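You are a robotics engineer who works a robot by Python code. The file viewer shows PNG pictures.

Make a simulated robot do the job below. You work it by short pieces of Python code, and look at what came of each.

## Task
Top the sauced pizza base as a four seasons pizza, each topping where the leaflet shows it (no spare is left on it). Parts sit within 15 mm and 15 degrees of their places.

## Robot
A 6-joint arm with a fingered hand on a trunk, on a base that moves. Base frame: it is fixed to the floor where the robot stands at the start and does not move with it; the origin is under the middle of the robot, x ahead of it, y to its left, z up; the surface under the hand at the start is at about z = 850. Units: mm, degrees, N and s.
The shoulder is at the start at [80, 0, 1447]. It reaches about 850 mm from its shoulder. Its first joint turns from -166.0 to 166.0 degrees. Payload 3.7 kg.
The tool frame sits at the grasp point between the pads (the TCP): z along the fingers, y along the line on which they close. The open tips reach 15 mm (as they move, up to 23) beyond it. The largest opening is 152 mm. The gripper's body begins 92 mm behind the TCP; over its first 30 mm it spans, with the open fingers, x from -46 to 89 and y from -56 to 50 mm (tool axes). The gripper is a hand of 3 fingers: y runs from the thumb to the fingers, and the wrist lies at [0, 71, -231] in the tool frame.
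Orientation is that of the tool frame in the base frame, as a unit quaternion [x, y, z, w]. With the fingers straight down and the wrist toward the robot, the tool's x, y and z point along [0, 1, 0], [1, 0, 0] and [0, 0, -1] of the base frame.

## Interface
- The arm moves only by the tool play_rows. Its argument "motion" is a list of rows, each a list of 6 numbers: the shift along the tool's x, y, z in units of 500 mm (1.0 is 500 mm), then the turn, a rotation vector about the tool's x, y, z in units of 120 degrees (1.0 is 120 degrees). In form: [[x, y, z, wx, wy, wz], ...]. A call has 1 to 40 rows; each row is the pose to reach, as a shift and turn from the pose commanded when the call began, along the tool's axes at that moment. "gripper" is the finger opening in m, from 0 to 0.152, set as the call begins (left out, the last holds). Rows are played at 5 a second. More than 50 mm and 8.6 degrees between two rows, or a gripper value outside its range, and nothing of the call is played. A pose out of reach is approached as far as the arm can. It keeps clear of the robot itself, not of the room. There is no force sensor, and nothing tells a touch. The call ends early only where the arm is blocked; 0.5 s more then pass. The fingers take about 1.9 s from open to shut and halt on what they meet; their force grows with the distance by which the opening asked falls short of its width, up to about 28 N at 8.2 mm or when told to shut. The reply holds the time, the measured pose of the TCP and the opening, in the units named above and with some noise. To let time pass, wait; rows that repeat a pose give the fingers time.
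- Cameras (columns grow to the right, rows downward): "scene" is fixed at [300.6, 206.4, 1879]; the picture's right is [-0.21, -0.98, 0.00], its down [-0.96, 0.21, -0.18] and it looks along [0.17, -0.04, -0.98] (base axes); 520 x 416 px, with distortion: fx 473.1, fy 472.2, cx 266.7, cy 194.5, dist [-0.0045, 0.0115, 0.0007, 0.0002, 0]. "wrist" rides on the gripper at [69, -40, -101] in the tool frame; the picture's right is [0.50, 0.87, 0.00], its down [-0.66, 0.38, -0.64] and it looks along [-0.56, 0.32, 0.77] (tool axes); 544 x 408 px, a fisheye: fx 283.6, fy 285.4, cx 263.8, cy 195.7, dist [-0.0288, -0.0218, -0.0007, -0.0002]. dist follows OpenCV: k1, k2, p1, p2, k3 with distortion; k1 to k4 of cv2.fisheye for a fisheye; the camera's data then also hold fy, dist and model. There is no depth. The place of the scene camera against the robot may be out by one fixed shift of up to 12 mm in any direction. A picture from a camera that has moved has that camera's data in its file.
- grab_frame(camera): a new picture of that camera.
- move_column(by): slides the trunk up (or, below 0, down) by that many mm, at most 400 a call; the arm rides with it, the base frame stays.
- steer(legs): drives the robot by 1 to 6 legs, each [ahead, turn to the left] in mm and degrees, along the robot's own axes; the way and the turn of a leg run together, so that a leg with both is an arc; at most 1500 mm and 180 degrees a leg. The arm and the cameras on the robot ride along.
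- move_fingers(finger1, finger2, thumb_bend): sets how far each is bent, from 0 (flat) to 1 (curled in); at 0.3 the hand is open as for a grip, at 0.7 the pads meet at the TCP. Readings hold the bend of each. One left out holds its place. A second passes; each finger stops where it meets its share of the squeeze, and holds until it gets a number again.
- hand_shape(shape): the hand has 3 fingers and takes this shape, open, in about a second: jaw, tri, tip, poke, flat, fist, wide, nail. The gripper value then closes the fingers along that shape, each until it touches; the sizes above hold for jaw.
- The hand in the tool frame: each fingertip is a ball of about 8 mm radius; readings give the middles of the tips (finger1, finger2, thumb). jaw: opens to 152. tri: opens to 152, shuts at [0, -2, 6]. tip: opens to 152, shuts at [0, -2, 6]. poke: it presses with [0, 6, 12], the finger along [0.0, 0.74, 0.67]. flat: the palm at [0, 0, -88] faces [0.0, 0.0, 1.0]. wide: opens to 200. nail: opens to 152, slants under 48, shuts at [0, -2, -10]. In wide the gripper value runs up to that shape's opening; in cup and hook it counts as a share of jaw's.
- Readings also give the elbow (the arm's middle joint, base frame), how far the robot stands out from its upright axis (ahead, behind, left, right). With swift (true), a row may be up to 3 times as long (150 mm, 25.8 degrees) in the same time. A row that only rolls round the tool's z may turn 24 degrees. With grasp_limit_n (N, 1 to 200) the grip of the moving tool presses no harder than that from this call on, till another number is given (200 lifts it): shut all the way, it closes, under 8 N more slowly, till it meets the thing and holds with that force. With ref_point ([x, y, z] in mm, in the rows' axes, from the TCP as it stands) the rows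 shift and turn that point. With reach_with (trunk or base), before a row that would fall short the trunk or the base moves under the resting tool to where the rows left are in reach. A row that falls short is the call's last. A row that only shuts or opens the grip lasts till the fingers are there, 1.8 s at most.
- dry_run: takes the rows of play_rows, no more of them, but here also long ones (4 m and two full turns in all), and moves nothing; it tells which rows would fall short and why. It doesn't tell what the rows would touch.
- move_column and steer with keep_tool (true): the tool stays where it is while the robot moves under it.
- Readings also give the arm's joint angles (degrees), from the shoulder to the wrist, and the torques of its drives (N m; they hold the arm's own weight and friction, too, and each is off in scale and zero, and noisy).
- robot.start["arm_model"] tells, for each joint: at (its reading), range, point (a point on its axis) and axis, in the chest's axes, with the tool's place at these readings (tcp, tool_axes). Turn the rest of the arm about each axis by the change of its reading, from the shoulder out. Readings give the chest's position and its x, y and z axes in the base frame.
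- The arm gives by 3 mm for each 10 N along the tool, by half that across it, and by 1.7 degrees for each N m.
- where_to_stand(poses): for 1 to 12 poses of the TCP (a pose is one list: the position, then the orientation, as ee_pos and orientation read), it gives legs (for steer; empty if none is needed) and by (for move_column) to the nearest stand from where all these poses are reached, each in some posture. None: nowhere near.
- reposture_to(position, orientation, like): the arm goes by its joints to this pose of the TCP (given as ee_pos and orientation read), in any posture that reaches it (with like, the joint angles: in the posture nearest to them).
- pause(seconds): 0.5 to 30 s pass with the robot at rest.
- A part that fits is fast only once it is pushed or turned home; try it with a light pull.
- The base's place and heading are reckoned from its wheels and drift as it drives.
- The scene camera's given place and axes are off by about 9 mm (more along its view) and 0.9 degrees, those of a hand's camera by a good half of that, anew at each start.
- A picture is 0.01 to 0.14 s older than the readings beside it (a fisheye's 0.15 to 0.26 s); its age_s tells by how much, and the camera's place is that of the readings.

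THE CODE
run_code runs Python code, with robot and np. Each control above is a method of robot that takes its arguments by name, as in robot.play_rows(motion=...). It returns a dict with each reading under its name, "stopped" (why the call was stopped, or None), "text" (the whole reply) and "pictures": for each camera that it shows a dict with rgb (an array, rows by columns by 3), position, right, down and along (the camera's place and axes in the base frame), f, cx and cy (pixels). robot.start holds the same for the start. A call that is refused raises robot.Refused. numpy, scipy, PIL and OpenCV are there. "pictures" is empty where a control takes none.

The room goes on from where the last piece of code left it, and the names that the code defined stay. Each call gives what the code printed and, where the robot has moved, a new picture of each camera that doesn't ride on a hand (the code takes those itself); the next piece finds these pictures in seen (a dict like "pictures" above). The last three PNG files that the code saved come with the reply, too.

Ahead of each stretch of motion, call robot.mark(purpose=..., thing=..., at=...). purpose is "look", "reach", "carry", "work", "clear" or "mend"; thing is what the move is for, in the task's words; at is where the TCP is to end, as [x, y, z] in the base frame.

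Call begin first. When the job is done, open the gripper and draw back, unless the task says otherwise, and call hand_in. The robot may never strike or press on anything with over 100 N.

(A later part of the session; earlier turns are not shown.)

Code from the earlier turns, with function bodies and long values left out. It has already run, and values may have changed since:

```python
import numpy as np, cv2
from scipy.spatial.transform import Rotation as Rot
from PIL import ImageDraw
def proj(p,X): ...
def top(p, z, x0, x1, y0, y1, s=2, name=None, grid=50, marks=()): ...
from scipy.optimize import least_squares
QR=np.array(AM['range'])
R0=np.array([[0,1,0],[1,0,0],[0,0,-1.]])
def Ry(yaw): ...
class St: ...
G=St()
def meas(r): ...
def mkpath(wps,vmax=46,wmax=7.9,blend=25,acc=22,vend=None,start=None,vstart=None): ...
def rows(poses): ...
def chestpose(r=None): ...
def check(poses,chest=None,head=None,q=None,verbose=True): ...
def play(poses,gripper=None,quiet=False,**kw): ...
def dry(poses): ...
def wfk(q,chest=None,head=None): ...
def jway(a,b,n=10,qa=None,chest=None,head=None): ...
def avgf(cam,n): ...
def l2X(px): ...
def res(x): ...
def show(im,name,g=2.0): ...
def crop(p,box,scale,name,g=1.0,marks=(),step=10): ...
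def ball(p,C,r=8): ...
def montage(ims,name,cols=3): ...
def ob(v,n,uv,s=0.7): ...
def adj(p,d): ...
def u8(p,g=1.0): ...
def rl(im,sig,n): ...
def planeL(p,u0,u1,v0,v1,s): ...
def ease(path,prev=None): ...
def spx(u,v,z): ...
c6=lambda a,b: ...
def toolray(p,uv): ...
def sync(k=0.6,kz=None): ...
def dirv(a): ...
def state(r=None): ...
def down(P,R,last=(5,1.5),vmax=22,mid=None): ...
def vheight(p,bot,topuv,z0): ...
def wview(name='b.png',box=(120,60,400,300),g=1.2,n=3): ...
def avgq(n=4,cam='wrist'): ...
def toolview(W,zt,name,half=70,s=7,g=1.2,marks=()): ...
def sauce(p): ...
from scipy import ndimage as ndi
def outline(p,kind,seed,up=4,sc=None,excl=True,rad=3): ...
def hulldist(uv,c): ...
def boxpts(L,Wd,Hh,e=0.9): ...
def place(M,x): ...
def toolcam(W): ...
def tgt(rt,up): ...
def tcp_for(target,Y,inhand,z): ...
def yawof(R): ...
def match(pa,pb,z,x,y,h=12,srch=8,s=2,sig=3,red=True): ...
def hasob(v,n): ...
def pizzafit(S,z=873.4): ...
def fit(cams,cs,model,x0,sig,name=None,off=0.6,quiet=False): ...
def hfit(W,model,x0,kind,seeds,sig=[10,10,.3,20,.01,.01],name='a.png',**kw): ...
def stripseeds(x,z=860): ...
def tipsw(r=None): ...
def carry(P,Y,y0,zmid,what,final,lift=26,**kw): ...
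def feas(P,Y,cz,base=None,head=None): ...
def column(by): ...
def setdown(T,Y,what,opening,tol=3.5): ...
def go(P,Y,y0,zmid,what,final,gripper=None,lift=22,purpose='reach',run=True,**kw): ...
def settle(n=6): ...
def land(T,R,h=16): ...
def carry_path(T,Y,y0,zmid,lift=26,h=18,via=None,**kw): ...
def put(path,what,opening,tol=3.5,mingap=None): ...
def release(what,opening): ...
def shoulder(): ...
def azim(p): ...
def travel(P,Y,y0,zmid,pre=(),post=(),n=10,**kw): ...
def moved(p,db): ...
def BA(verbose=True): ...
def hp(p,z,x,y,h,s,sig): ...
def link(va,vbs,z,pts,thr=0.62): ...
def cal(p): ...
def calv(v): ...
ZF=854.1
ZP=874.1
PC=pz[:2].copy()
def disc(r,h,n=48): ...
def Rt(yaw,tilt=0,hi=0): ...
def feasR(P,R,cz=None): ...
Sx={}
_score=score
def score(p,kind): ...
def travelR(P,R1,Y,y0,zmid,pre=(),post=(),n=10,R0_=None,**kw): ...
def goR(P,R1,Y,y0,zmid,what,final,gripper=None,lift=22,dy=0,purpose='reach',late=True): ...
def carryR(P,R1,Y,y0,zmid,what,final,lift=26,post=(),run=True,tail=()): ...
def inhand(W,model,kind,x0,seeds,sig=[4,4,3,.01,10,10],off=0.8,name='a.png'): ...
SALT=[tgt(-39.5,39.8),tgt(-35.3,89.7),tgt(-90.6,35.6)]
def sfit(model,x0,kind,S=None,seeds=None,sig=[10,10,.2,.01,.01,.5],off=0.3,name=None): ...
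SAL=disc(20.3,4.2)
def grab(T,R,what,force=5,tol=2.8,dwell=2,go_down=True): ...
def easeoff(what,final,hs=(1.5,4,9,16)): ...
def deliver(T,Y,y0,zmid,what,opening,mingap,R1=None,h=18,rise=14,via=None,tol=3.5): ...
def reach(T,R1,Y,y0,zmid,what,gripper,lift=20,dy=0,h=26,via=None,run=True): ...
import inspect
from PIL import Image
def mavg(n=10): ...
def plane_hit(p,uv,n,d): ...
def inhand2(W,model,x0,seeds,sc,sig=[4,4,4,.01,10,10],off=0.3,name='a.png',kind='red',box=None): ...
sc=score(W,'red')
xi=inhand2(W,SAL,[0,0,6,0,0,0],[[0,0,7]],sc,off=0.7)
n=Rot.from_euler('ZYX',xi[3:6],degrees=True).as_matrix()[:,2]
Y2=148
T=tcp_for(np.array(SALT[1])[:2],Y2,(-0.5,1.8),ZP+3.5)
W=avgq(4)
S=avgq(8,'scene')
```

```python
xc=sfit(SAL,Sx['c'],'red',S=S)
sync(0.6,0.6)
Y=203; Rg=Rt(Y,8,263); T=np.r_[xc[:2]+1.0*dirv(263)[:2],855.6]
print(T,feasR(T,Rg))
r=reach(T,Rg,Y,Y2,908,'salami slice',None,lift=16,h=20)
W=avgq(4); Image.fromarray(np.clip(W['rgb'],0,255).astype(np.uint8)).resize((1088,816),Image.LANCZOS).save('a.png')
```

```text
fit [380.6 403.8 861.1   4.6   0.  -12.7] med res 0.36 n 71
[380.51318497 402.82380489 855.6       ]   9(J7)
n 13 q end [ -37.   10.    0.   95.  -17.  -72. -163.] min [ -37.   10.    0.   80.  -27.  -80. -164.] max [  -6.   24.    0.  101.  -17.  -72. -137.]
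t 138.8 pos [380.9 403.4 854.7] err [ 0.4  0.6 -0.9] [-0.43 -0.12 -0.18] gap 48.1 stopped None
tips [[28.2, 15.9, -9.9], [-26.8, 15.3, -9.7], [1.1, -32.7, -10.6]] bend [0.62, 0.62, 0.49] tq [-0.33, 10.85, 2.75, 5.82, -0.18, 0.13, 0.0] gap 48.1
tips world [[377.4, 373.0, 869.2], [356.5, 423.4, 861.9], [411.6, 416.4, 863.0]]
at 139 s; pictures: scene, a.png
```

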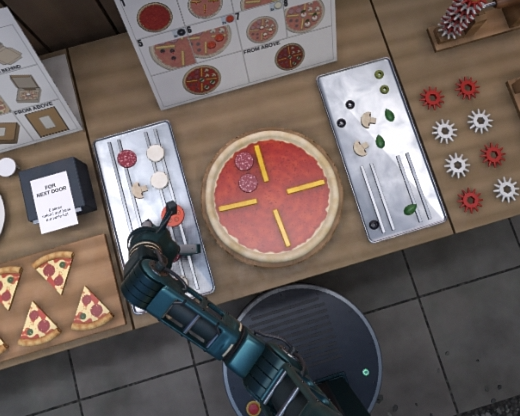

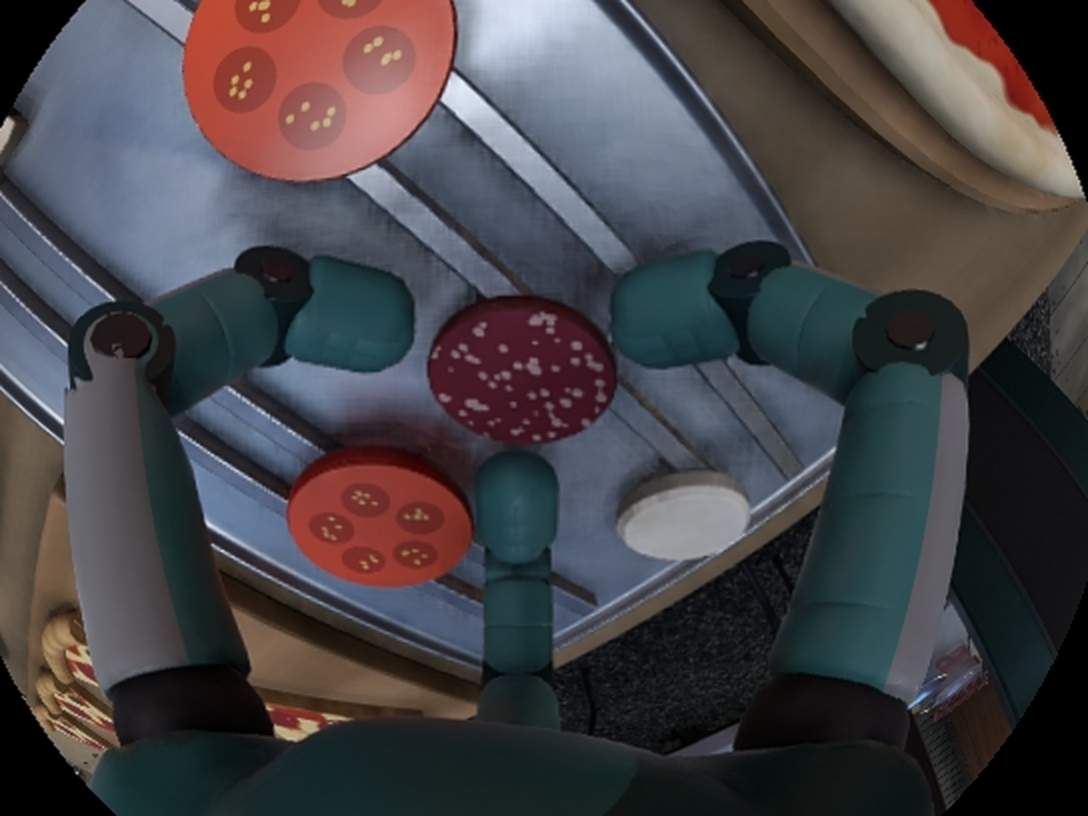

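```python
def showW(W,name='a.png'): Image.fromarray(np.clip(W['rgb'],0,255).astype(np.uint8)).resize((1088,816),Image.LANCZOS).save(name)
ok=grab(T,Rg,'salami slice',force=5,dwell=1,go_down=False)
if G.last['finger_gap']>25:
    easeoff('salami slice',[485,262,879],hs=(2,7,14,22))
W=avgq(4); showW(W,'b.png')
sc=score(W,'red'); sc[:165]-=0.04
try: xi=inhand2(W,SAL,[0,0,6,0,0,0],[[0,0,7]],sc,off=0.7,box=(195,125,320,230))
except Exception as e: print(e)
```

```text
t 140.0 pos [380.8 403.5 854.5] err [ 0.3  0.7 -1.1] [-0.27 -0.1  -0.34] gap 38.4 stopped None
tips [[22.9, 12.7, -9.2], [-23.5, 14.0, -9.7], [-0.7, -26.6, -9.7]] bend [0.66, 0.65, 0.52] tq [-0.46, 10.65, 3.21, 5.81, -0.12, 0.17, 0.0] gap 38.4
tips world [[378.1, 379.1, 867.4], [359.0, 421.0, 862.1], [405.2, 415.6, 862.2]]
t 141.2 pos [381.  401.9 877.4] err [ 0.5 -0.9 -0.2] [-0.18 -0.17 -0.34] gap 37.9 stopped None
tips [[22.9, 12.7, -9.2], [-23.7, 12.6, -10.1], [-0.7, -26.6, -9.7]] bend [0.66, 0.66, 0.52] tq [-0.29, 11.18, 2.48, 5.84, -0.13, -0.1, -0.07] gap 37.9
fit [ 1.4 -1.5  5.4 -0.   4.3  4.1] med res 0.86 n 199
at 141 s; pictures: scene, b.png, a.png
```

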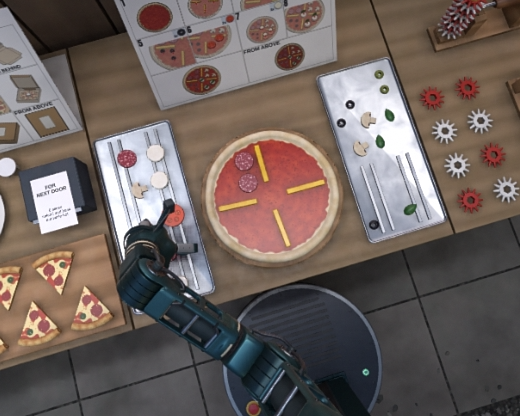

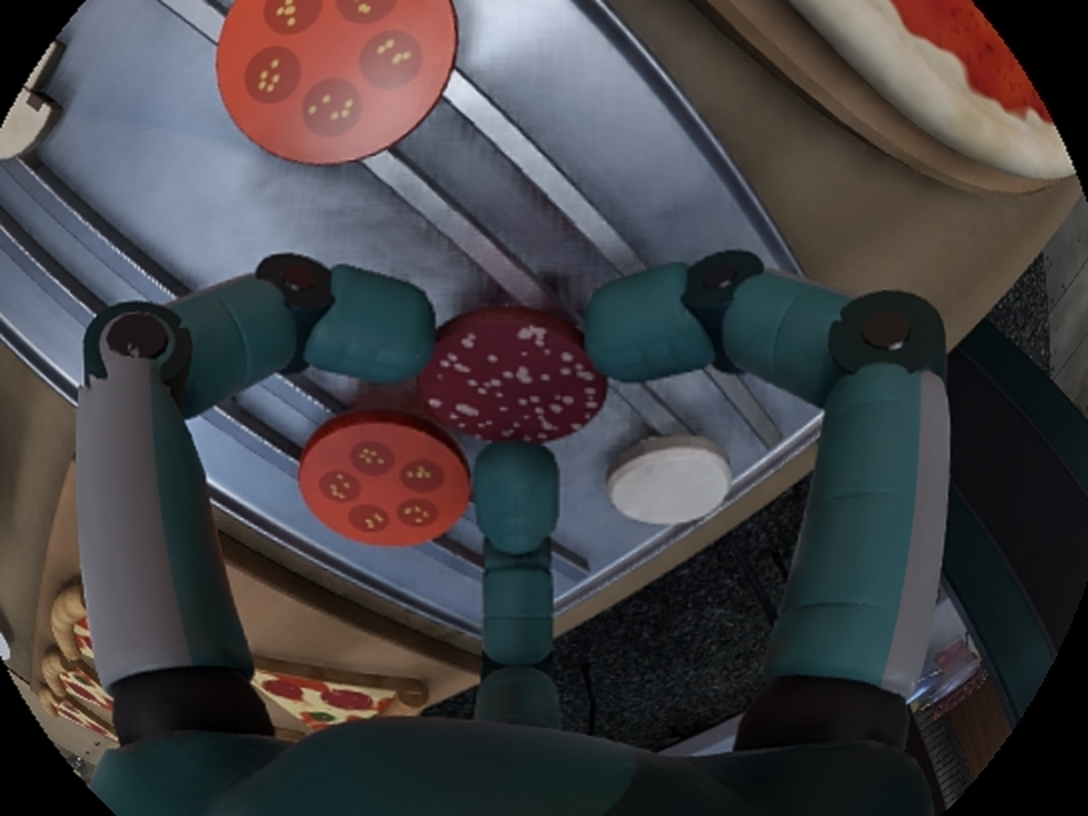

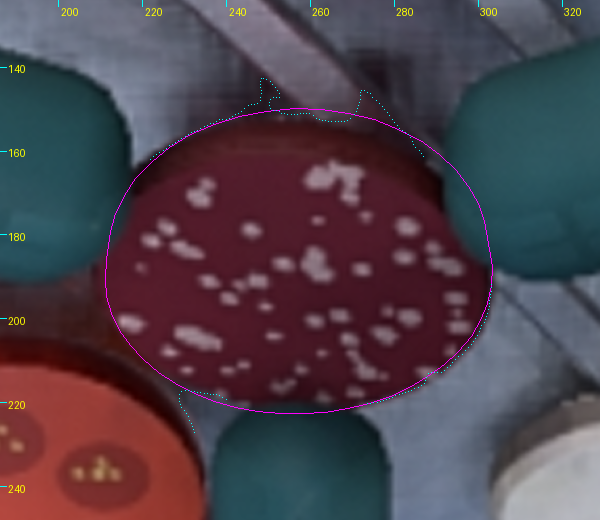

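```python
sync(0.6,0.6)
Y2=181; R2=Rt(Y2,5,75); T=tcp_for(np.array(SALT[2])[:2],Y2,(1,-1),ZP+4.3); T[:2]+=0.5*dirv(75)[:2]; print(T,feasR(T,R2))
ok=deliver(T,Y2,203,908,'salami slice',47,25,R1=R2,rise=12)
W=avgq(4); showW(W)
S=avgq(10,'scene'); top(u8(cal(S),1.0),ZF+5,300,680,-190,10,4.5,'b.png',20,[])
```

```text
[485.86304642 261.22565295 878.4       ]   5(J7)
n 10 q end [  -6.   11.    0.   97.   -4.  -67. -167.] min [ -37.   10.    0.   97.  -17.  -79. -168.] max [  -6.   12.    0.  106.   -4.  -67. -165.]
t 143.4 pos [485.9 262.  877.1] err [ 0.   0.8 -1.3] [ 0.2   0.37 -0.09] gap 37.4 stopped None
tips [[22.9, 12.7, -9.2], [-23.7, 12.6, -10.1], [-0.7, -26.6, -9.7]] bend [0.66, 0.66, 0.52] tq [-0.15, 11.22, 3.12, 6.22, 0.01, 0.3, 0.06] gap 37.4
t 144.5 pos [486.  262.2 877.5] err [ 0.1  1.  -0.9] [-0.04  0.45 -0.09] gap 47.7 stopped None
tips [[27.1, 16.5, -9.3], [-27.3, 15.9, -10.1], [0.0, -31.5, -10.6]]
at 145 s; pictures: scene, a.png, b.png
```

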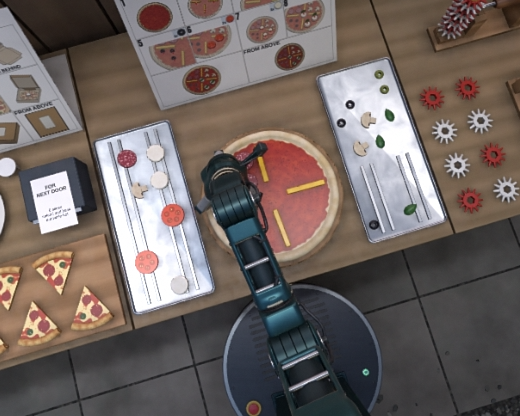

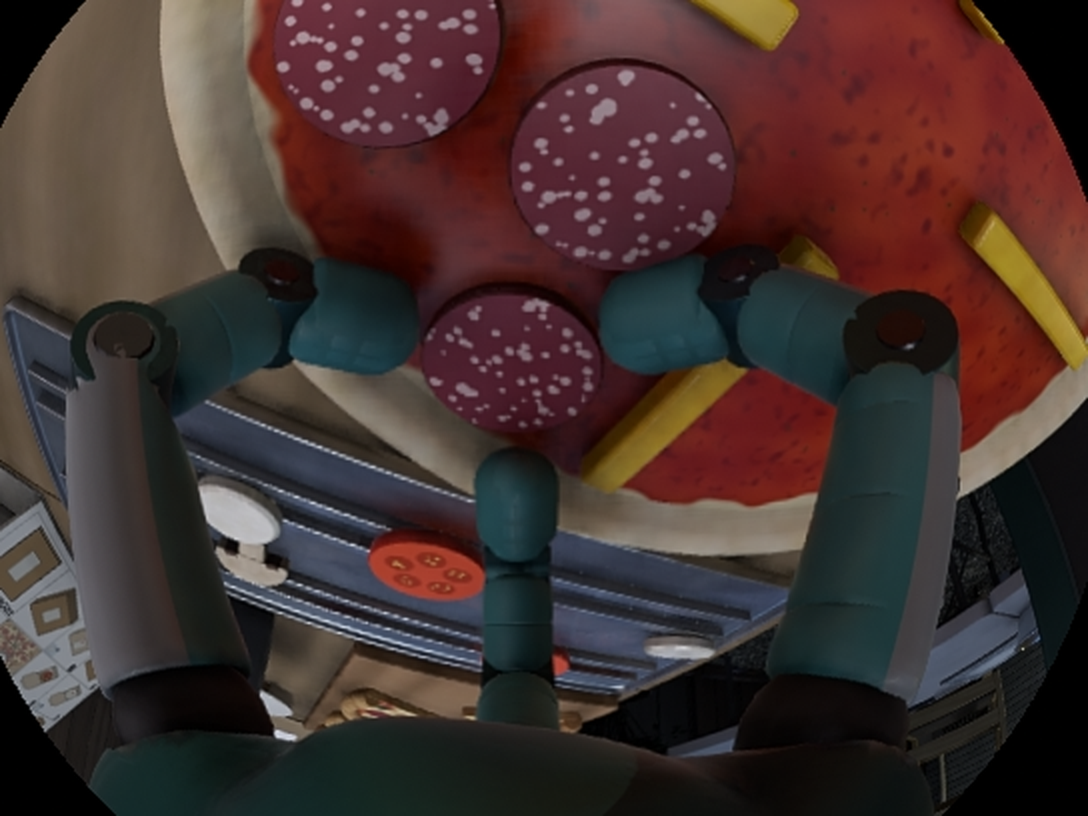

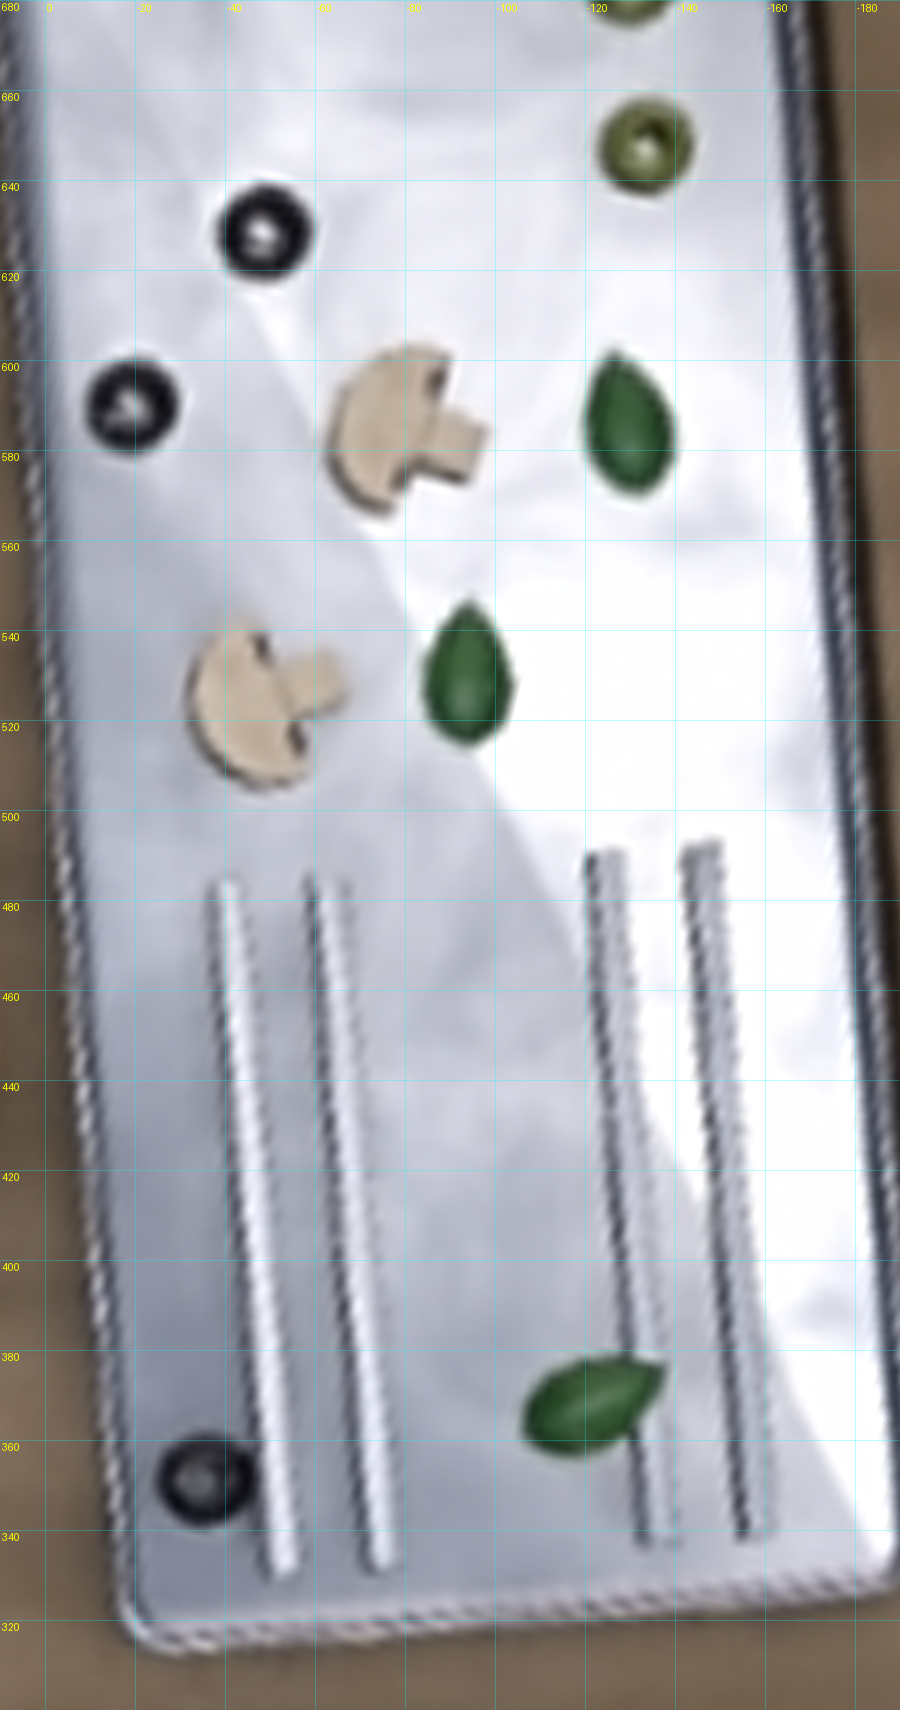

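```python
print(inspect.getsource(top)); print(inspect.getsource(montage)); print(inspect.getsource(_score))
ims=[]
for nm in ('Wb','Wc','Wa','W19'):
    try:
        ims.append(top(u8(cal(globals()[nm]),1.3),ZF+10,495,565,415,485,6,None,10,[]))
    except Exception as e: print(nm,e)
ims.append(top(u8(cal(S),1.0),ZF+10,495,565,415,485,6,None,10,[]))
ims.append(top(u8(cal(W),1.3),ZF+10,495,565,415,485,6,None,10,[]))
I=Image.new('RGB',(1260,840))
for i,m in enumerate(ims): I.paste(m,((i%3)*420,(i//3)*420))
I.save('a.png')
```

```text
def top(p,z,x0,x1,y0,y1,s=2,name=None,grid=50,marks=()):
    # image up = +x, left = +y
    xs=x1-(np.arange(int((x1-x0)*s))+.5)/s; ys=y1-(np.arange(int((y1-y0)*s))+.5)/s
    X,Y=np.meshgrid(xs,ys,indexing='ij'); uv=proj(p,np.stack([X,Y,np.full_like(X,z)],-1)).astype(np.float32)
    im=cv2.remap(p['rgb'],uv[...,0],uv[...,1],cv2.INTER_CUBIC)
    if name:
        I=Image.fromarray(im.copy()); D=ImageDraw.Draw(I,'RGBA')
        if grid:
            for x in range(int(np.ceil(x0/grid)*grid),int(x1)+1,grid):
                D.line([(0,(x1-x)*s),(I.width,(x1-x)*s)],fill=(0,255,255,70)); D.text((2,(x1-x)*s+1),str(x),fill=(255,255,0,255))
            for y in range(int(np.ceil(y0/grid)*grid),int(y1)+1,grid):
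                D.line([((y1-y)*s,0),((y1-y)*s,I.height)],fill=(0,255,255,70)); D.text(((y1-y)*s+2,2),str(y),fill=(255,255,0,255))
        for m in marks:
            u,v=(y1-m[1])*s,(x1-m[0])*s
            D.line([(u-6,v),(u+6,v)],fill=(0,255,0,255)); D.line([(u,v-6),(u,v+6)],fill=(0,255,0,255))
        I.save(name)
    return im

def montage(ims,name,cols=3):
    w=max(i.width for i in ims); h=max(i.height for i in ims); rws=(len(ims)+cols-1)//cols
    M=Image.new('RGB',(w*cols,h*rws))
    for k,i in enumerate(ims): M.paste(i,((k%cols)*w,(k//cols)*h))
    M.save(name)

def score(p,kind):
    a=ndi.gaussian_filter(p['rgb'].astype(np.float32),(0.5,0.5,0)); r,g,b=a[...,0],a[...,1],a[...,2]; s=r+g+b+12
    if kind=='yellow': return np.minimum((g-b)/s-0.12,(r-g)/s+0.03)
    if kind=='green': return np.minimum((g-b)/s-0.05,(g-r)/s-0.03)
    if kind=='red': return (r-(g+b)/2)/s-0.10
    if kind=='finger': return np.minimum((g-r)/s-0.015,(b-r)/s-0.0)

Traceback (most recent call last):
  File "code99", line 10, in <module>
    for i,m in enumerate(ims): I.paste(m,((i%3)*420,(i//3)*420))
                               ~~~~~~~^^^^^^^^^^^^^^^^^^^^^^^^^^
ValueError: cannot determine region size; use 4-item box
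at 145 s; pictures: none, as the robot has not moved
```

```python
def topI(p,z,x0,x1,y0,y1,s,g=1.0,grid=10,polys=(),circles=()):
    top(u8(p,g),z,x0,x1,y0,y1,s,'/tmp/_t.bmp',grid,[]); I=Image.open('/tmp/_t.bmp').convert('RGB'); D=ImageDraw.Draw(I)
    for P_ in polys:
        P_=np.array(P_); D.line([((y1-a[1])*s,(x1-a[0])*s) for a in P_],fill=(255,0,255))
    for (cx_,cy_,r_) in circles:
        D.ellipse([(y1-cy_-r_)*s,(x1-cx_-r_)*s,(y1-cy_+r_)*s,(x1-cx_+r_)*s],outline=(0,255,0))
    return I
ims=[topI(cal(globals()[nm]),ZF+10,495,565,415,485,6,1.3) for nm in ('Wb','Wc','Wa','W19')]
ims+= [topI(cal(S),ZF+10,495,565,415,485,6), topI(cal(W),ZF+10,495,565,415,485,6,1.3)]
montage(ims,'a.png')
```

```text
at 145 s; pictures: a.png
```

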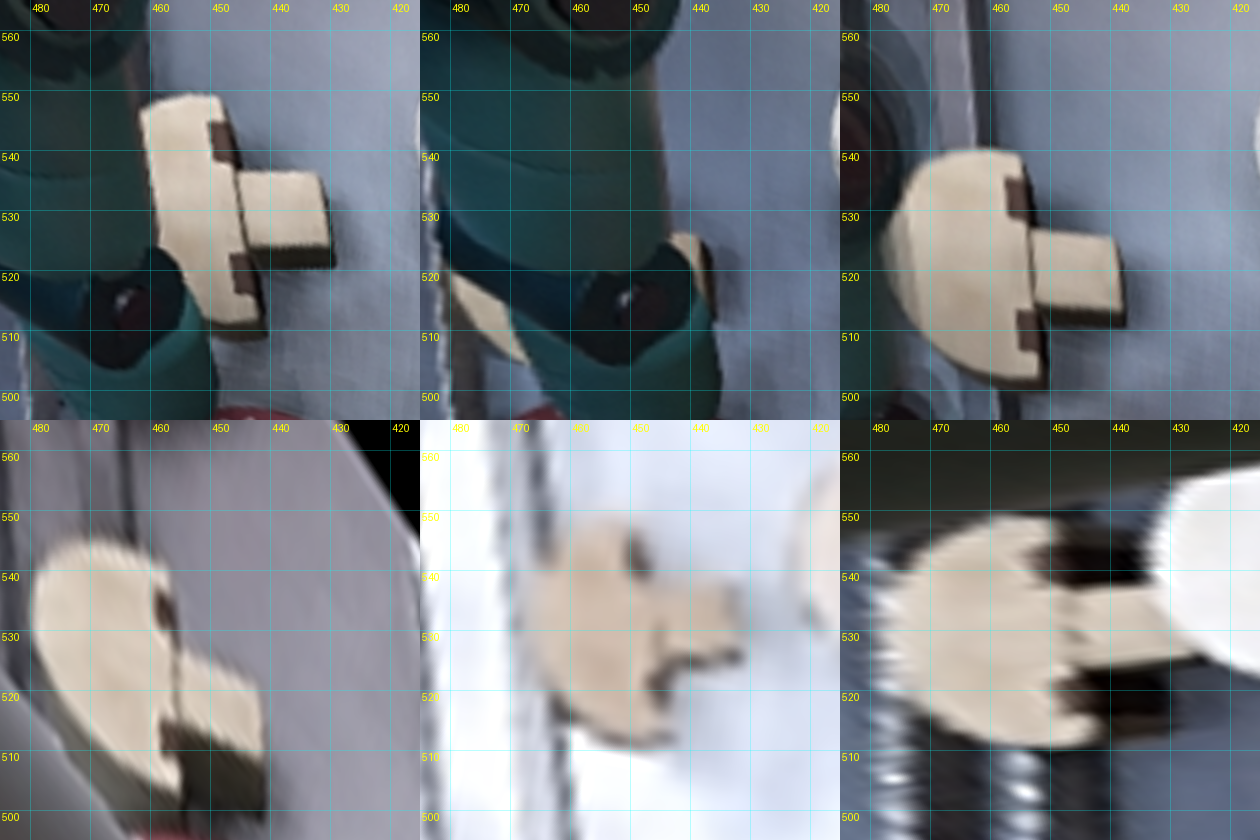

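```python
from scipy.optimize import minimize
def mpoly(a=19.,b=20.5,sw=6.3,sl=14.):
    t=np.linspace(-np.pi/2,np.pi/2,25)
    return np.r_[np.c_[b*np.cos(t),a*np.sin(t)],[[0,sw],[-sl,sw],[-sl,-sw],[0,-sw]]]   # x = cap direction, origin = junction
def put2(P,x): c,s=np.cos(np.radians(x[2])),np.sin(np.radians(x[2])); return P@np.array([[c,s],[-s,c]])+x[:2]
def tfit(p,scimg,poly,x0,z,blur=1.3,half=34,s=4,free=None,valid=None,th=0.):
    xs=x0[0]-half+(np.arange(int(2*half*s))+.5)/s; ys=x0[1]-half+(np.arange(int(2*half*s))+.5)/s
    X,Yy=np.meshgrid(xs,ys,indexing='ij'); Z=z(X,Yy) if callable(z) else np.full_like(X,z)
    uv=proj(p,np.stack([X,Yy,Z],-1)).astype(np.float32)
    im=cv2.remap(scimg.astype(np.float32),uv[...,0],uv[...,1],cv2.INTER_LINEAR)
    def mask(x):
        Q=put2(poly(*x[3:]) if callable(poly) else poly,x); m=np.zeros(im.shape,np.uint8)
        pts=np.c_[(Q[:,1]-ys[0])*s,(Q[:,0]-xs[0])*s]
        cv2.fillPoly(m,[np.round(pts*16).astype(np.int32)],255,cv2.LINE_AA,4)
        return ndi.gaussian_filter(m/255.,blur*s)
    m0=ndi.binary_dilation(mask(np.array(x0,float))>0.3,iterations=int(7*s))
    if valid is not None: m0&=cv2.remap(valid.astype(np.float32),uv[...,0],uv[...,1],cv2.INTER_LINEAR)>0.9
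    def f(x): return -np.corrcoef(mask(x)[m0],im[m0])[0,1]
    x0=np.array(x0,float); st=np.r_[1.5,1.5,4,np.full(len(x0)-3,1.)]
    o=minimize(f,x0,method='Nelder-Mead',options=dict(initial_simplex=np.r_[[x0],x0+np.diag(st)],xatol=.03,fatol=1e-5,maxfev=900))
    return o.x,-o.fun
def beige(p): a=p['rgb'].astype(np.float32); return np.clip((a[...,0]-a[...,2])/(a.sum(-1)+12),0.0,0.055)
Sc=cal(S); Mx={}
for k,x0 in (('1',[525,-52,108]),('2',[583,-83,72]),('3',[530.5,446.5,98])):
    x,q=tfit(Sc,beige(S),mpoly,x0+[19,20.5,6.3,14],ZF+(9 if k=='3' else 6.5)); print(k,x.round(1),round(q,3))
    x,q=tfit(Sc,beige(S),mpoly(),x0,ZF+(9 if k=='3' else 6.5)); print(k,x.round(1),round(q,3)); Mx[k]=x
montage([topI(Sc,ZF+(9 if k=='3' else 6.5),x[0]-35,x[0]+35,x[1]-35,x[1]+35,6,polys=[put2(np.r_[mpoly(),mpoly()[:1]],x)]) for k,x in Mx.items()],'a.png')
MUS=[np.array(tgt(*a))[:2] for a in ((39.5,39.8),(35.3,89.7),(90.6,35.6))]; print(MUS)
print(QR)
for nm,P in (('m1',np.r_[MUS[0],880]),('m2',np.r_[MUS[1],880]),('m3',np.r_[MUS[2],880]),('M1',np.r_[Mx['1'][:2],853]),('M2',np.r_[Mx['2'][:2],853]),('M3',np.r_[Mx['3'][:2],855])):
    for cz in (1386,1470):
        print(nm,cz,' '.join('%d:%s'%(y,feasR(P,Ry(y),cz).strip()) for y in range(-160,200,20)))
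```

```text
1 [525.  -52.2 111.2  18.2  19.8   5.8  13.1] 0.986
1 [525.  -52.4 110.9] 0.976
2 [582.8 -82.7  69.5  19.   18.9   6.6  12.9] 0.986
2 [582.6 -83.2  69.2] 0.976
3 [530.4 447.2  98.2  18.3  18.4   6.1  12.9] 0.977
3 [530.4 446.6  97.6] 0.958
[array([500.23931666, 132.48620922]), array([549.58337797, 141.01929852]), array([500.50895738,  81.21460603])]
[[-164.  164.]
 [ -66.  124.]
 [   0.    0.]
 [   2.  147.]
 [-164.  164.]
 [-115.   55.]
 [-172.  172.]]
m1 1386 -160:21(J7) -140:35(J6) -120:25(J6) -100:14(J6) -80:5(J6) -60:-3(J6) -40:-9(J6) -20:-12(J6) 0:-12(J6) 20:-11(J6) 40:-7(J6) 60:-0(J6) 80:9(J6) 100:19(J6) 120:29(J6) 140:33(J7) 160:11(J7) 180:-3(J7)
m1 1470 -160:28(J7) -140:50(J6) -120:39(J6) -100:29(J6) -80:22(J6) -60:far -40:far -20:far 0:far 20:far 40:far 60:20(J6) 80:25(J6) 100:34(J6) 120:44(J6) 140:42(J7) 160:16(J7) 180:-1(J7)
m2 1386 -160:20(J7) -140:40(J6) -120:31(J6) -100:21(J6) -80:14(J6) -60:11(J6) -40:far -20:far 0:far 20:far 40:far 60:11(J6) 80:16(J6) 100:24(J6) 120:34(J6) 140:36(J7) 160:13(J7) 180:-4(J7)
m2 1470 -160:28(J7) -140:51(J4) -120:40(J4) -100:far -80:far -60:far -40:far -20:far 0:far 20:far 40:far 60:far 80:far 100:26(J4) 120:44(J4) 140:47(J7) 160:19(J7) 180:-3(J7)
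m3 1386 -160:28(J7) -140:32(J6) -120:22(J6) -100:12(J6) -80:3(J6) -60:-4(J6) -40:-8(J6) -20:-10(J6) 0:-10(J6) 20:-8(J6) 40:-4(J6) 60:4(J6) 80:13(J6) 100:23(J6) 120:33(J6) 140:26(J7) 160:3(J7) 180:5(J7)
m3 1470 -160:37(J7) -140:48(J6) -120:37(J6) -100:28(J6) -80:23(J6) -60:far -40:far -20:far 0:far 20:far 40:far 60:24(J6) 80:29(J6) 100:38(J6) 120:49(J6) 140:34(J7) 160:6(J7) 180:9(J7)
M1 1386 -160:48(J6) -140:39(J6) -120:31(J4) -100:far -80:far -60:far -40:far -20:far 0:far 20:far 40:far 60:far 80:35(J6) 100:43(J6) 120:38(J7) 140:13(J7) 160:-1(J7) 180:26(J7)
M1 1470 -160:far -140:far -120:far -100:far -80:far -60:far -40:far -20:far 0:far 20:far 40:far 60:far 80:far 100:far 120:27(J4) 140:22(J7) 160:2(J7) 180:33(J4)
M2 1386 -160:far -140:far -120:far -100:far -80:far -60:far -40:far -20:far 0:far 20:far 40:far 60:far 80:far 100:far 120:far 140:17(J7) 160:1(J7) 180:27(J4)
M2 1470 -160:far -140:far -120:far -100:far -80:far -60:far -40:far -20:far 0:far 20:far 40:far 60:far 80:far 100:far 120:far 140:far 160:far 180:far
M3 1386 -160:8(J7) -140:6(J7) -120:34(J7) -100:39(J4) -80:far -60:far -40:far -20:far 0:far 20:far 40:far 60:far 80:far 100:far 120:far 140:far 160:38(J4) 180:36(J7)
M3 1470 -160:far -140:far -120:far -100:far -80:far -60:far -40:far -20:far 0:far 20:far 40:far 60:far 80:far 100:far 120:far 140:far 160:far 180:far
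at 145 s; pictures: a.png
```

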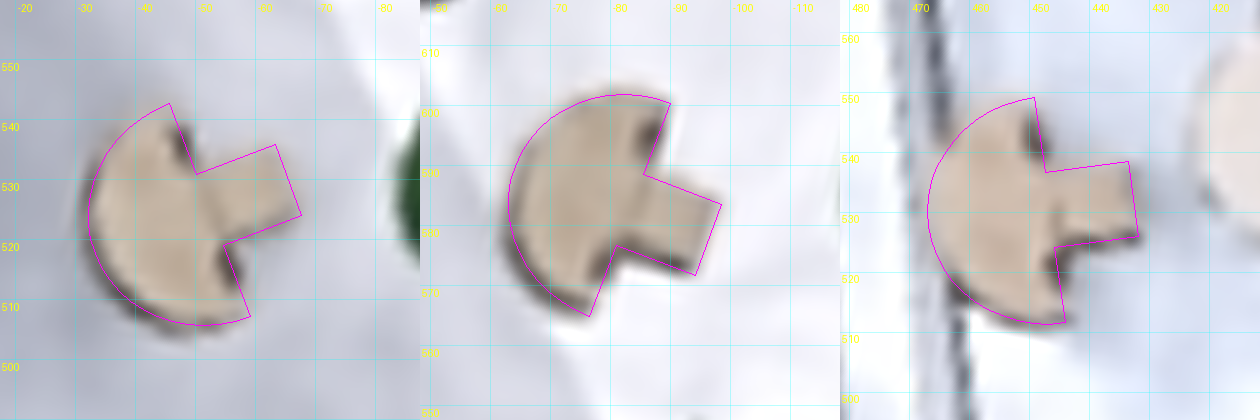

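```python
from matplotlib.path import Path as _P
```

```text
Traceback (most recent call last):
  File "code102", line 1, in <module>
    from matplotlib.path import Path as _P
ModuleNotFoundError: No module named 'matplotlib'
at 145 s; pictures: none, as the robot has not moved
```

```python
from scipy.optimize import linprog
MP=mpoly(18.8,19.6,6.2,13.3)
def pdist(Q,P):
    """signed distance of points Q to polygon P, and nearest points"""
    Q=np.atleast_2d(Q); A=P; B=np.roll(P,-1,0); AB=B-A
    t=np.clip(((Q[:,None]-A)*AB).sum(-1)/((AB**2).sum(-1)+1e-12),0,1); C=A+t[...,None]*AB
    d=np.linalg.norm(Q[:,None]-C,axis=-1); k=d.argmin(1); n=np.arange(len(Q))
    ins=np.array([cv2.pointPolygonTest(P.astype(np.float32),(float(q[0]),float(q[1])),False)>0 for q in Q])
    return np.where(ins,-1,1)*d[n,k],C[n,k]
def tripod(P,phi,rho=8.3,x0=(2,0,25)):
    U=np.array([dirv(phi+a)[:2] for a in (60,-60,180)])
    o=least_squares(lambda x:pdist(x[:2]+x[2]*U,P)[0]-rho,x0); x=o.x
    Q=x[:2]+x[2]*U; d,C=pdist(Q,P); N=(C-Q)/np.linalg.norm(C-Q,axis=1)[:,None]
    def ok(mu):
        Wr=[]
        for c,n in zip(C,N):
            t=np.array([-n[1],n[0]])
            for s in (-1,1): f=n+s*mu*t; Wr.append([f[0],f[1],c[0]*f[1]-c[1]*f[0]])
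        A=np.r_[np.array(Wr).T,[[1,1,0,0,0,0],[0,0,1,1,0,0],[0,0,0,0,1,1]]]
        r=linprog(np.zeros(6),A_eq=np.r_[A[:3],[np.ones(6)]],b_eq=[0,0,0,1],A_ub=-A[3:],b_ub=[-.2]*3); return r.status==0
    mu=next((m for m in np.arange(0.02,1.5,.04) if ok(m)),9)
    return x,C,N,mu,o.cost
for phi in range(0,61,5):
    x,C,N,mu,c=tripod(MP,phi); print(phi,x.round(1),'C',C.round(0).tolist(),'N',np.degrees(np.arctan2(N[:,1],N[:,0])).round().tolist(),'mu %.2f'%mu,round(c,3))
print()
for nm,P,ys in (('M3',np.r_[Mx['3'][:2],855],(150,158,165,173,180,190,200,218)),('M1',np.r_[Mx['1'][:2],853],(100,111,120,130,140)),('M2',np.r_[Mx['2'][:2],853],(69,90,110,120,129,140,189))):
    for cz in (1300,1330,1350,1370,1386,1400,1415,1430):
        print(nm,cz,' '.join('%d:%s'%(y,feasR(P,Ry(y),cz).strip()) for y in ys))
for nm,P in (('m1',np.r_[MUS[0],879]),('m2',np.r_[MUS[1],879]),('m3',np.r_[MUS[2],879])):
    for cz in (1300,1330,1350,1370,1386,1400,1415,1430):
        print(nm,cz,' '.join('%d:%s'%(y,feasR(P,Ry(y),cz).strip()) for y in (-50,-38,-20,0,22,37,50,65,82)))
```

```text
0 [ 3.7 -0.  25.3] C [[12.0, 15.0], [12.0, -15.0], [-13.0, 0.0]] N [-123.0, 123.0, 0.0] mu 0.02 0.0
5 [ 3.6  0.3 25.3] C [[10.0, 16.0], [13.0, -14.0], [-13.0, -2.0]] N [-123.0, 130.0, 0.0] mu 0.10 0.0
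10 [ 3.5  0.4 25.4] C [[9.0, 17.0], [14.0, -13.0], [-13.0, -4.0]] N [-115.0, 136.0, 0.0] mu 0.10 0.0
15 [ 3.1  0.6 25.6] C [[7.0, 17.0], [15.0, -12.0], [-13.0, -6.0]] N [-108.0, 138.0, 0.0] mu 0.14 0.0
20 [ 2.9  0.7 25.8] C [[5.0, 18.0], [16.0, -11.0], [-13.0, -6.0]] N [-106.0, 145.0, 13.0] mu 0.10 0.0
25 [ 2.8  0.9 25.8] C [[3.0, 18.0], [17.0, -9.0], [-13.0, -6.0]] N [-101.0, 147.0, 28.0] mu 0.02 0.0
30 [ 2.8  1.2 25.8] C [[2.0, 19.0], [18.0, -8.0], [-13.0, -6.0]] N [-94.0, 153.0, 42.0] mu 0.10 0.0
35 [ 3.   1.6 25.6] C [[0.0, 19.0], [18.0, -6.0], [-13.0, -6.0]] N [-94.0, 161.0, 56.0] mu 0.18 0.0
40 [ 3.4  2.2 25.2] C [[0.0, 19.0], [19.0, -5.0], [-13.0, -6.0]] N [-83.0, 168.0, 71.0] mu 0.38 0.0
45 [ 3.9  2.9 24.6] C [[0.0, 19.0], [19.0, -2.0], [-13.0, -6.0]] N [-72.0, 173.0, 88.0] mu 0.62 0.0
50 [ 4.4  3.8 23.9] C [[0.0, 19.0], [20.0, 0.0], [-11.0, -6.0]] N [-63.0, 177.0, 90.0] mu 0.58 0.0
55 [ 4.7  4.4 23.1] C [[0.0, 19.0], [19.0, 2.0], [-9.0, -6.0]] N [-53.0, -176.0, 90.0] mu 0.58 0.0
60 [ 3.9  0.  24. ] C [[0.0, 19.0], [20.0, 0.0], [0.0, -19.0]] N [-14.0, -180.0, 14.0] mu 0.02 0.0

M3 1300 150:31(J6) 158:34(J6) 165:37(J6) 173:34(J7) 180:27(J7) 190:16(J7) 200:4(J7) 218:1(J7)
M3 1330 150:36(J6) 158:39(J6) 165:42(J6) 173:37(J7) 180:29(J7) 190:18(J7) 200:5(J7) 218:1(J7)
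M3 1350 150:40(J6) 158:43(J6) 165:46(J6) 173:39(J7) 180:31(J7) 190:19(J7) 200:6(J7) 218:2(J7)
M3 1370 150:37(J4) 158:43(J4) 165:47(J4) 173:42(J7) 180:33(J7) 190:21(J7) 200:7(J7) 218:3(J7)
M3 1386 150:29(J4) 158:37(J4) 165:42(J4) 173:44(J7) 180:36(J7) 190:22(J7) 200:8(J7) 218:3(J7)
M3 1400 150:far 158:30(J4) 165:36(J4) 173:41(J4) 180:38(J7) 190:24(J7) 200:9(J7) 218:4(J7)
M3 1415 150:far 158:far 165:27(J4) 173:34(J4) 180:38(J4) 190:26(J7) 200:10(J7) 218:5(J7)
M3 1430 150:far 158:far 165:far 173:far 180:29(J4) 190:29(J7) 200:11(J7) 218:6(J7)
M1 1300 100:28(J6) 111:33(J6) 120:30(J7) 130:19(J7) 140:9(J7)
M1 1330 100:33(J6) 111:38(J6) 120:32(J7) 130:21(J7) 140:10(J7)
M1 1350 100:37(J6) 111:41(J6) 120:34(J7) 130:23(J7) 140:11(J7)
M1 1370 100:40(J6) 111:45(J6) 120:36(J7) 130:24(J7) 140:12(J7)
M1 1386 100:43(J6) 111:48(J6) 120:38(J7) 130:26(J7) 140:13(J7)
M1 1400 100:46(J6) 111:50(J7) 120:40(J7) 130:27(J7) 140:14(J7)
M1 1415 100:44(J4) 111:50(J4) 120:42(J7) 130:29(J7) 140:15(J7)
M1 1430 100:37(J4) 111:44(J4) 120:45(J7) 130:31(J7) 140:16(J7)
M2 1300 69:far 90:33(J4) 110:44(J6) 120:34(J7) 129:24(J7) 140:10(J7) 189:34(J7)
M2 1330 69:far 90:far 110:40(J4) 120:38(J7) 129:26(J7) 140:12(J7) 189:37(J7)
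M2 1350 69:far 90:far 110:32(J4) 120:39(J4) 129:29(J7) 140:13(J7) 189:39(J4)
M2 1370 69:far 90:far 110:far 120:30(J4) 129:32(J7) 140:15(J7) 189:31(J4)
M2 1386 69:far 90:far 110:far 120:far 129:27(J4) 140:17(J7) 189:far
M2 1400 69:far 90:far 110:far 120:far 129:far 140:far 189:far
M2 1415 69:far 90:far 110:far 120:far 129:far 140:far 189:far
M2 1430 69:far 90:far 110:far 120:far 129:far 140:far 189:far
m1 1300 -50:-21(J6) -38:-26(J6) -20:-30(J6) 0:far 22:-28(J6) 37:-23(J6) 50:-18(J6) 65:-11(J6) 82:-3(J6)
m1 1330 -50:-17(J6) -38:-20(J6) -20:-24(J6) 0:-25(J6) 22:-22(J6) 37:-18(J6) 50:-13(J6) 65:-7(J6) 82:1(J6)
m1 1350 -50:-13(J6) -38:-17(J6) -20:-20(J6) 0:-21(J6) 22:-18(J6) 37:-15(J6) 50:-10(J6) 65:-4(J6) 82:4(J6)
m1 1370 -50:-10(J6) -38:-13(J6) -20:-15(J6) 0:-16(J6) 22:-14(J6) 37:-11(J6) 50:-7(J6) 65:-1(J6) 82:7(J6)
m1 1386 -50:-6(J6) -38:-9(J6) -20:-11(J6) 0:-12(J6) 22:-10(J6) 37:-7(J6) 50:-4(J6) 65:2(J6) 82:10(J6)
m1 1400 -50:-3(J6) -38:-6(J6) -20:-7(J6) 0:-8(J6) 22:-7(J6) 37:-4(J6) 50:-1(J6) 65:5(J6) 82:12(J6)
m1 1415 -50:0(J6) -38:-1(J6) -20:-2(J6) 0:-2(J6) 22:-2(J6) 37:-0(J6) 50:3(J6) 65:7(J6) 82:15(J6)
m1 1430 -50:5(J6) -38:4(J6) -20:far 0:far 22:4(J6) 37:4(J6) 50:6(J6) 65:11(J6) 82:17(J6)
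m2 1300 -50:-12(J6) -38:-14(J6) -20:-16(J6) 0:-16(J6) 22:-16(J6) 37:-13(J6) 50:-10(J6) 65:-4(J6) 82:3(J6)
m2 1330 -50:-6(J6) -38:-7(J6) -20:-7(J6) 0:far 22:-7(J6) 37:-7(J6) 50:-4(J6) 65:0(J6) 82:7(J6)
m2 1350 -50:-1(J6) -38:-0(J6) -20:far 0:far 22:far 37:-1(J6) 50:0(J6) 65:4(J6) 82:10(J6)
m2 1370 -50:6(J6) -38:far -20:far 0:far 22:far 37:far 50:6(J6) 65:8(J6) 82:14(J6)
m2 1386 -50:far -38:far -20:far 0:far 22:far 37:far 50:far 65:12(J6) 82:17(J6)
m2 1400 -50:far -38:far -20:far 0:far 22:far 37:far 50:far 65:16(J6) 82:20(J6)
m2 1415 -50:far -38:far -20:far 0:far 22:far 37:far 50:far 65:far 82:23(J6)
m2 1430 -50:far -38:far -20:far 0:far 22:far 37:far 50:far 65:far 82:27(J6)
m3 1300 -50:-23(J6) -38:-26(J6) -20:-29(J6) 0:-29(J6) 22:-25(J6) 37:-19(J6) 50:-14(J6) 65:-7(J6) 82:1(J6)
m3 1330 -50:-18(J6) -38:-21(J6) -20:-23(J6) 0:-23(J6) 22:-19(J6) 37:-15(J6) 50:-10(J6) 65:-3(J6) 82:5(J6)
m3 1350 -50:-14(J6) -38:-17(J6) -20:-19(J6) 0:-19(J6) 22:-15(J6) 37:-11(J6) 50:-6(J6) 65:0(J6) 82:8(J6)
m3 1370 -50:-10(J6) -38:-12(J6) -20:-14(J6) 0:-14(J6) 22:-11(J6) 37:-7(J6) 50:-3(J6) 65:3(J6) 82:11(J6)
m3 1386 -50:-6(J6) -38:-8(J6) -20:-9(J6) 0:-9(J6) 22:-7(J6) 37:-4(J6) 50:-0(J6) 65:6(J6) 82:14(J6)
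m3 1400 -50:-3(J6) -38:-4(J6) -20:-5(J6) 0:-5(J6) 22:-4(J6) 37:-1(J6) 50:3(J6) 65:8(J6) 82:16(J6)
m3 1415 -50:2(J6) -38:1(J6) -20:far 0:far 22:1(J6) 37:3(J6) 50:6(J6) 65:11(J6) 82:19(J6)
m3 1430 -50:7(J6) -38:far -20:far 0:far 22:far 37:7(J6) 50:10(J6) 65:14(J6) 82:21(J6)
at 145 s; pictures: none, as the robot has not moved
```

```python
GX,GY=np.meshgrid(np.arange(250,720,1.),np.arange(-220,560,1.),indexing='ij')
def seg(a,b,wd):
    a,b=np.array(a,float),np.array(b,float); L=np.linalg.norm(b-a); u=(b-a)/L
    s=(GX-a[0])*u[0]+(GY-a[1])*u[1]; t=-(GX-a[0])*u[1]+(GY-a[1])*u[0]
    return (s>=0)&(s<=L)&(np.abs(t)<=wd/2)
def polymask(Q):
    m=np.zeros(GX.shape,np.uint8); cv2.fillPoly(m,[np.round(np.c_[Q[:,1]+220,Q[:,0]-250]*16).astype(np.int32)],1,8,4); return m>0
wl=lambda x,w:(x,w+0.0805*(x-300))
H0=np.full(GX.shape,ZF)
for w_ in (364.6,386.4,449.4,471.2): H0[seg(wl(290,w_),wl(655,w_),6.5)]=ZF+6.5
for w_ in (333,502): H0[seg(wl(272,w_),wl(670,w_),7)]=ZF+5.5
H0[seg((283,330),(269,505),8)]=ZF+5.5
RIBR=[((330,-52.5),(485,-39.8)),((332,-74.5),(486,-62)),((337,-137),(491,-124.5)),((339,-159),(493,-146.5))]
for a,b in RIBR: H0[seg(a,b,6.5)]=ZF+6.5
H0[seg((315,-20),(700,11),7)]=ZF+5.5; H0[seg((330,-190),(700,-160),7)]=ZF+5.5; H0[seg((315,-15),(329,-192),8)]=ZF+5.5
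RR=np.hypot(GX-PC[0],GY-PC[1]); H0=np.where(RR<160,np.interp(RR,[0,121,124,128,133,138,144,147,160],[ZP,ZP,879,883,885.3,884,877,864,864]),H0)
def circ(r,n=32): a=np.linspace(0,2*np.pi,n,endpoint=False); return r*np.c_[np.cos(a),np.sin(a)]
RECT=np.array([[41.5,5],[-41.5,5],[-41.5,-5],[41.5,-5]])
tt=np.linspace(0,2*np.pi,40,endpoint=False); LEAF=np.c_[16.5*np.cos(tt),10*np.sin(tt)*(1-0.22*np.cos(tt))]
IT={'sl':(RECT,(449,245,91),ZP+7),'sf':(RECT,(530.7,177,4),ZP+7),'sr':(RECT,(457.9,94.9,94),ZP+7),'sn':(RECT,(383.5,162.2,8.7),ZP+7),
 'Sa':(circ(20.3),(606,466,0),ZF+12),'T1':(circ(25),(460.5,388.5,0),ZF+13.5),'T2':(circ(25),(372.5,460.5,0),ZF+13.5),
 'Z1':(circ(19.5),(605.5,403,0),ZF+13.5),'Z2':(circ(19.5),(542.7,404,0),ZF+13.5),'Z3':(circ(19.5),(310,400.5,0),ZF+13),
 'M1':(MP,tuple(Mx['1']),ZF+7),'M2':(MP,tuple(Mx['2']),ZF+7),'M3':(MP,tuple(Mx['3']),ZF+12),
 'O1':(circ(10.5),(628,-48.7,0),ZF+8.5),'O2':(circ(10.5),(590,-19.3,0),ZF+8.5),'O3':(circ(10.5),(351,-35.5,0),ZF+8.5),
 'G1':(circ(10.5),(647,-133.5,0),ZF+8.5),'G2':(circ(10.5),(685,-130,0),ZF+8.5),
 'LA':(LEAF,(530.5,-94,0),ZF+5),'LB':(LEAF,(586,-129.5,13),ZF+5),'LC':(LEAF,(368,-122,-72),ZF+9)}
for i,s_ in enumerate(SALT): IT['s%d'%i]=(circ(20.3),(s_[0],s_[1],0),ZP+4.2)
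def hmap(skip=()):
    H=H0.copy()
    for k,(P_,x,z) in IT.items():
        if k not in skip: m=polymask(put2(P_,np.array(x,float))); H[m]=np.maximum(H[m],z)
    return H
FING={'nail':[(0,10.2,8.5),(22.4,19.8,9.5),(38.6,48,10)],'tip':[(0,-6.3,8.8),(12,15,9.5),(27,44,10)]}
def fclear(T,R,gap,H,shape='nail'):
    """vertical clearance of finger1, finger2, thumb; and tip centres"""
    r=gap/2+8; out=[]; tips=[]; F=np.array(FING[shape],float)
    for a in (60,-60,180):
        u=R@R0.T@dirv(a); up=-R[:,2]; best=99
        for k in (0,1):
            for t in np.linspace(0,1,9):
                d,h,rad=F[k]+t*(F[k+1]-F[k]); c=T+(r+d)*u+h*up
                i0,j0=int(c[0]-250),int(c[1]+220); sl=(slice(max(i0-11,0),i0+13),slice(max(j0-11,0),j0+13))
                q=rad**2-(GX[sl]-c[0])**2-(GY[sl]-c[1])**2
                if (q>0).any(): best=min(best,(c[2]-np.sqrt(q[q>0])-H[sl][q>0]).min())
        out.append(best); tips.append(T+r*u+F[0,1]*up)
    return np.array(out),np.array(tips)
def lowest(c,Y,tilt,hi,gaps,H,shape='nail',zc=None):
    """TCP so that the tripod's centre is over c and no finger touches, at any of the gaps"""
    R=Rt(Y,tilt,hi); h=FING[shape][0][1] if zc is None else zc; T=np.r_[c[:2],900.]; T[:2]+=h*R[:2,2]
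    cl=np.min([fclear(T,R,g,H,shape)[0] for g in gaps],0); T[2]-=cl.min(); return T,R,cl-cl.min()
def bestlean(c,Y,gaps,H,shape='nail',maxt=10,wt=0.12):
    o=[]
    for tilt in np.arange(0,maxt+1,2):
        for hi in (np.arange(0,360,20) if tilt else [0]):
            T,R,cl=lowest(c,Y,tilt,hi,gaps,H,shape); o.append((T[2]+wt*tilt,tilt,hi,T,cl))
    o.sort(key=lambda a:a[0]); return o[0][1:]
H=hmap(('M3',))
for phi in (70,75,80,85,90,95,100):
    x,C,N,mu,_=tripod(MP,phi); c=put2(x[None,:2],Mx['3'])[0]; Yp=Mx['3'][2]+phi
    tilt,hi,T,cl=bestlean(c,Yp,(45,36),H)
    print(phi,round(Yp),'c',c.round(1),'mu %.2f'%mu,'lean',tilt,hi,'T',T.round(1),'cl',cl.round(1),'tip h',(fclear(T,Rt(Yp,tilt,hi),36,H)[1][:,2]-ZF).round(1),'edge top',(7+(C[:,0]+13.3)*0.205).round(1),feasR(T,Rt(Yp,tilt,hi)))
```

```text
70 168 c [533.6 451.4] mu 0.58 lean 6 100 T [533.4 452.5 854.4] cl [0.  0.2 0.7] tip h [ 8.8 13.1  9.4] edge top [ 7.5 13.7  9.7]  46(J4)
75 173 c [532.8 450.8] mu 0.62 lean 6 120 T [532.2 451.7 854.8] cl [1.2 0.  0.5] tip h [ 9.8 13.6  9.2] edge top [ 7.  13.7  9.7]  42(J7)
80 178 c [532.1 450.2] mu 0.38 lean 8 120 T [531.4 451.4 855.4] cl [0.4 0.6 0. ] tip h [ 9.7 15.   9.5] edge top [ 7.  13.6  9.7]  34(J7)
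85 183 c [531.6 449.8] mu 0.18 lean 6 100 T [531.4 450.8 856.5] cl [0.  0.2 1.8] tip h [10.3 15.  12.2] edge top [ 7.  13.5  9.8]  30(J7)
90 188 c [531.2 449.5] mu 0.10 lean 2 120 T [531.  449.8 858. ] cl [0.4 0.  2.2] tip h [13.5 15.  13.7] edge top [ 7.  13.4 10.2]  24(J7)
95 193 c [530.9 449.4] mu 0.02 lean 6 240 T [530.4 448.5 859.8] cl [0.7 0.  0.6] tip h [18.4 15.  14. ] edge top [ 7.  13.2 10.4]  20(J7)
100 198 c [530.8 449.5] mu 0.10 lean 8 240 T [530.  448.3 860.5] cl [0.  0.7 0.2] tip h [20.  15.8 13.9] edge top [ 7.  13.  10.8]  13(J7)
at 145 s; pictures: none, as the robot has not moved
```

```python
phi=85; x,C,N,mu,_=tripod(MP,phi); c=put2(x[None,:2],Mx['3'])[0]; Y=Mx['3'][2]+phi
T,Rg,cl=lowest(c,Y,7,112,(44,36),H); print(T.round(1),cl.round(1),Y)
sync(0.6,0.6)
path=travelR(T+[0,0,30],Rg,Y,Y2,905,pre=[(G.P+[0,0,20],G.R.copy())],post=[(T+[0,0,16],Rg)],blend=14,vstart=10,acc=16,vend=6); assert check(path)
robot.mark(purpose='reach',thing='mushroom slice',at=[float(v) for v in np.round(T)])
play(path[:3]); play(path[3:],gripper=44) if False else None
```

```text
[531.1 450.9 856.1] [0.  0.4 0.2] 182.59729152997912
n 9 q end [ -26.   35.    0.   58.  -15.  -57. -145.] min [ -26.   12.    0.   58.  -15.  -72. -167.] max [  -7.   35.    0.   99.   -4.  -57. -145.]
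t 145.7 pos [497.3 311.1 901.7] err [-0.2  0.9 -3.7] [-0.13  0.01  0.09] gap 47.7 stopped None
at 146 s; pictures: scene
```

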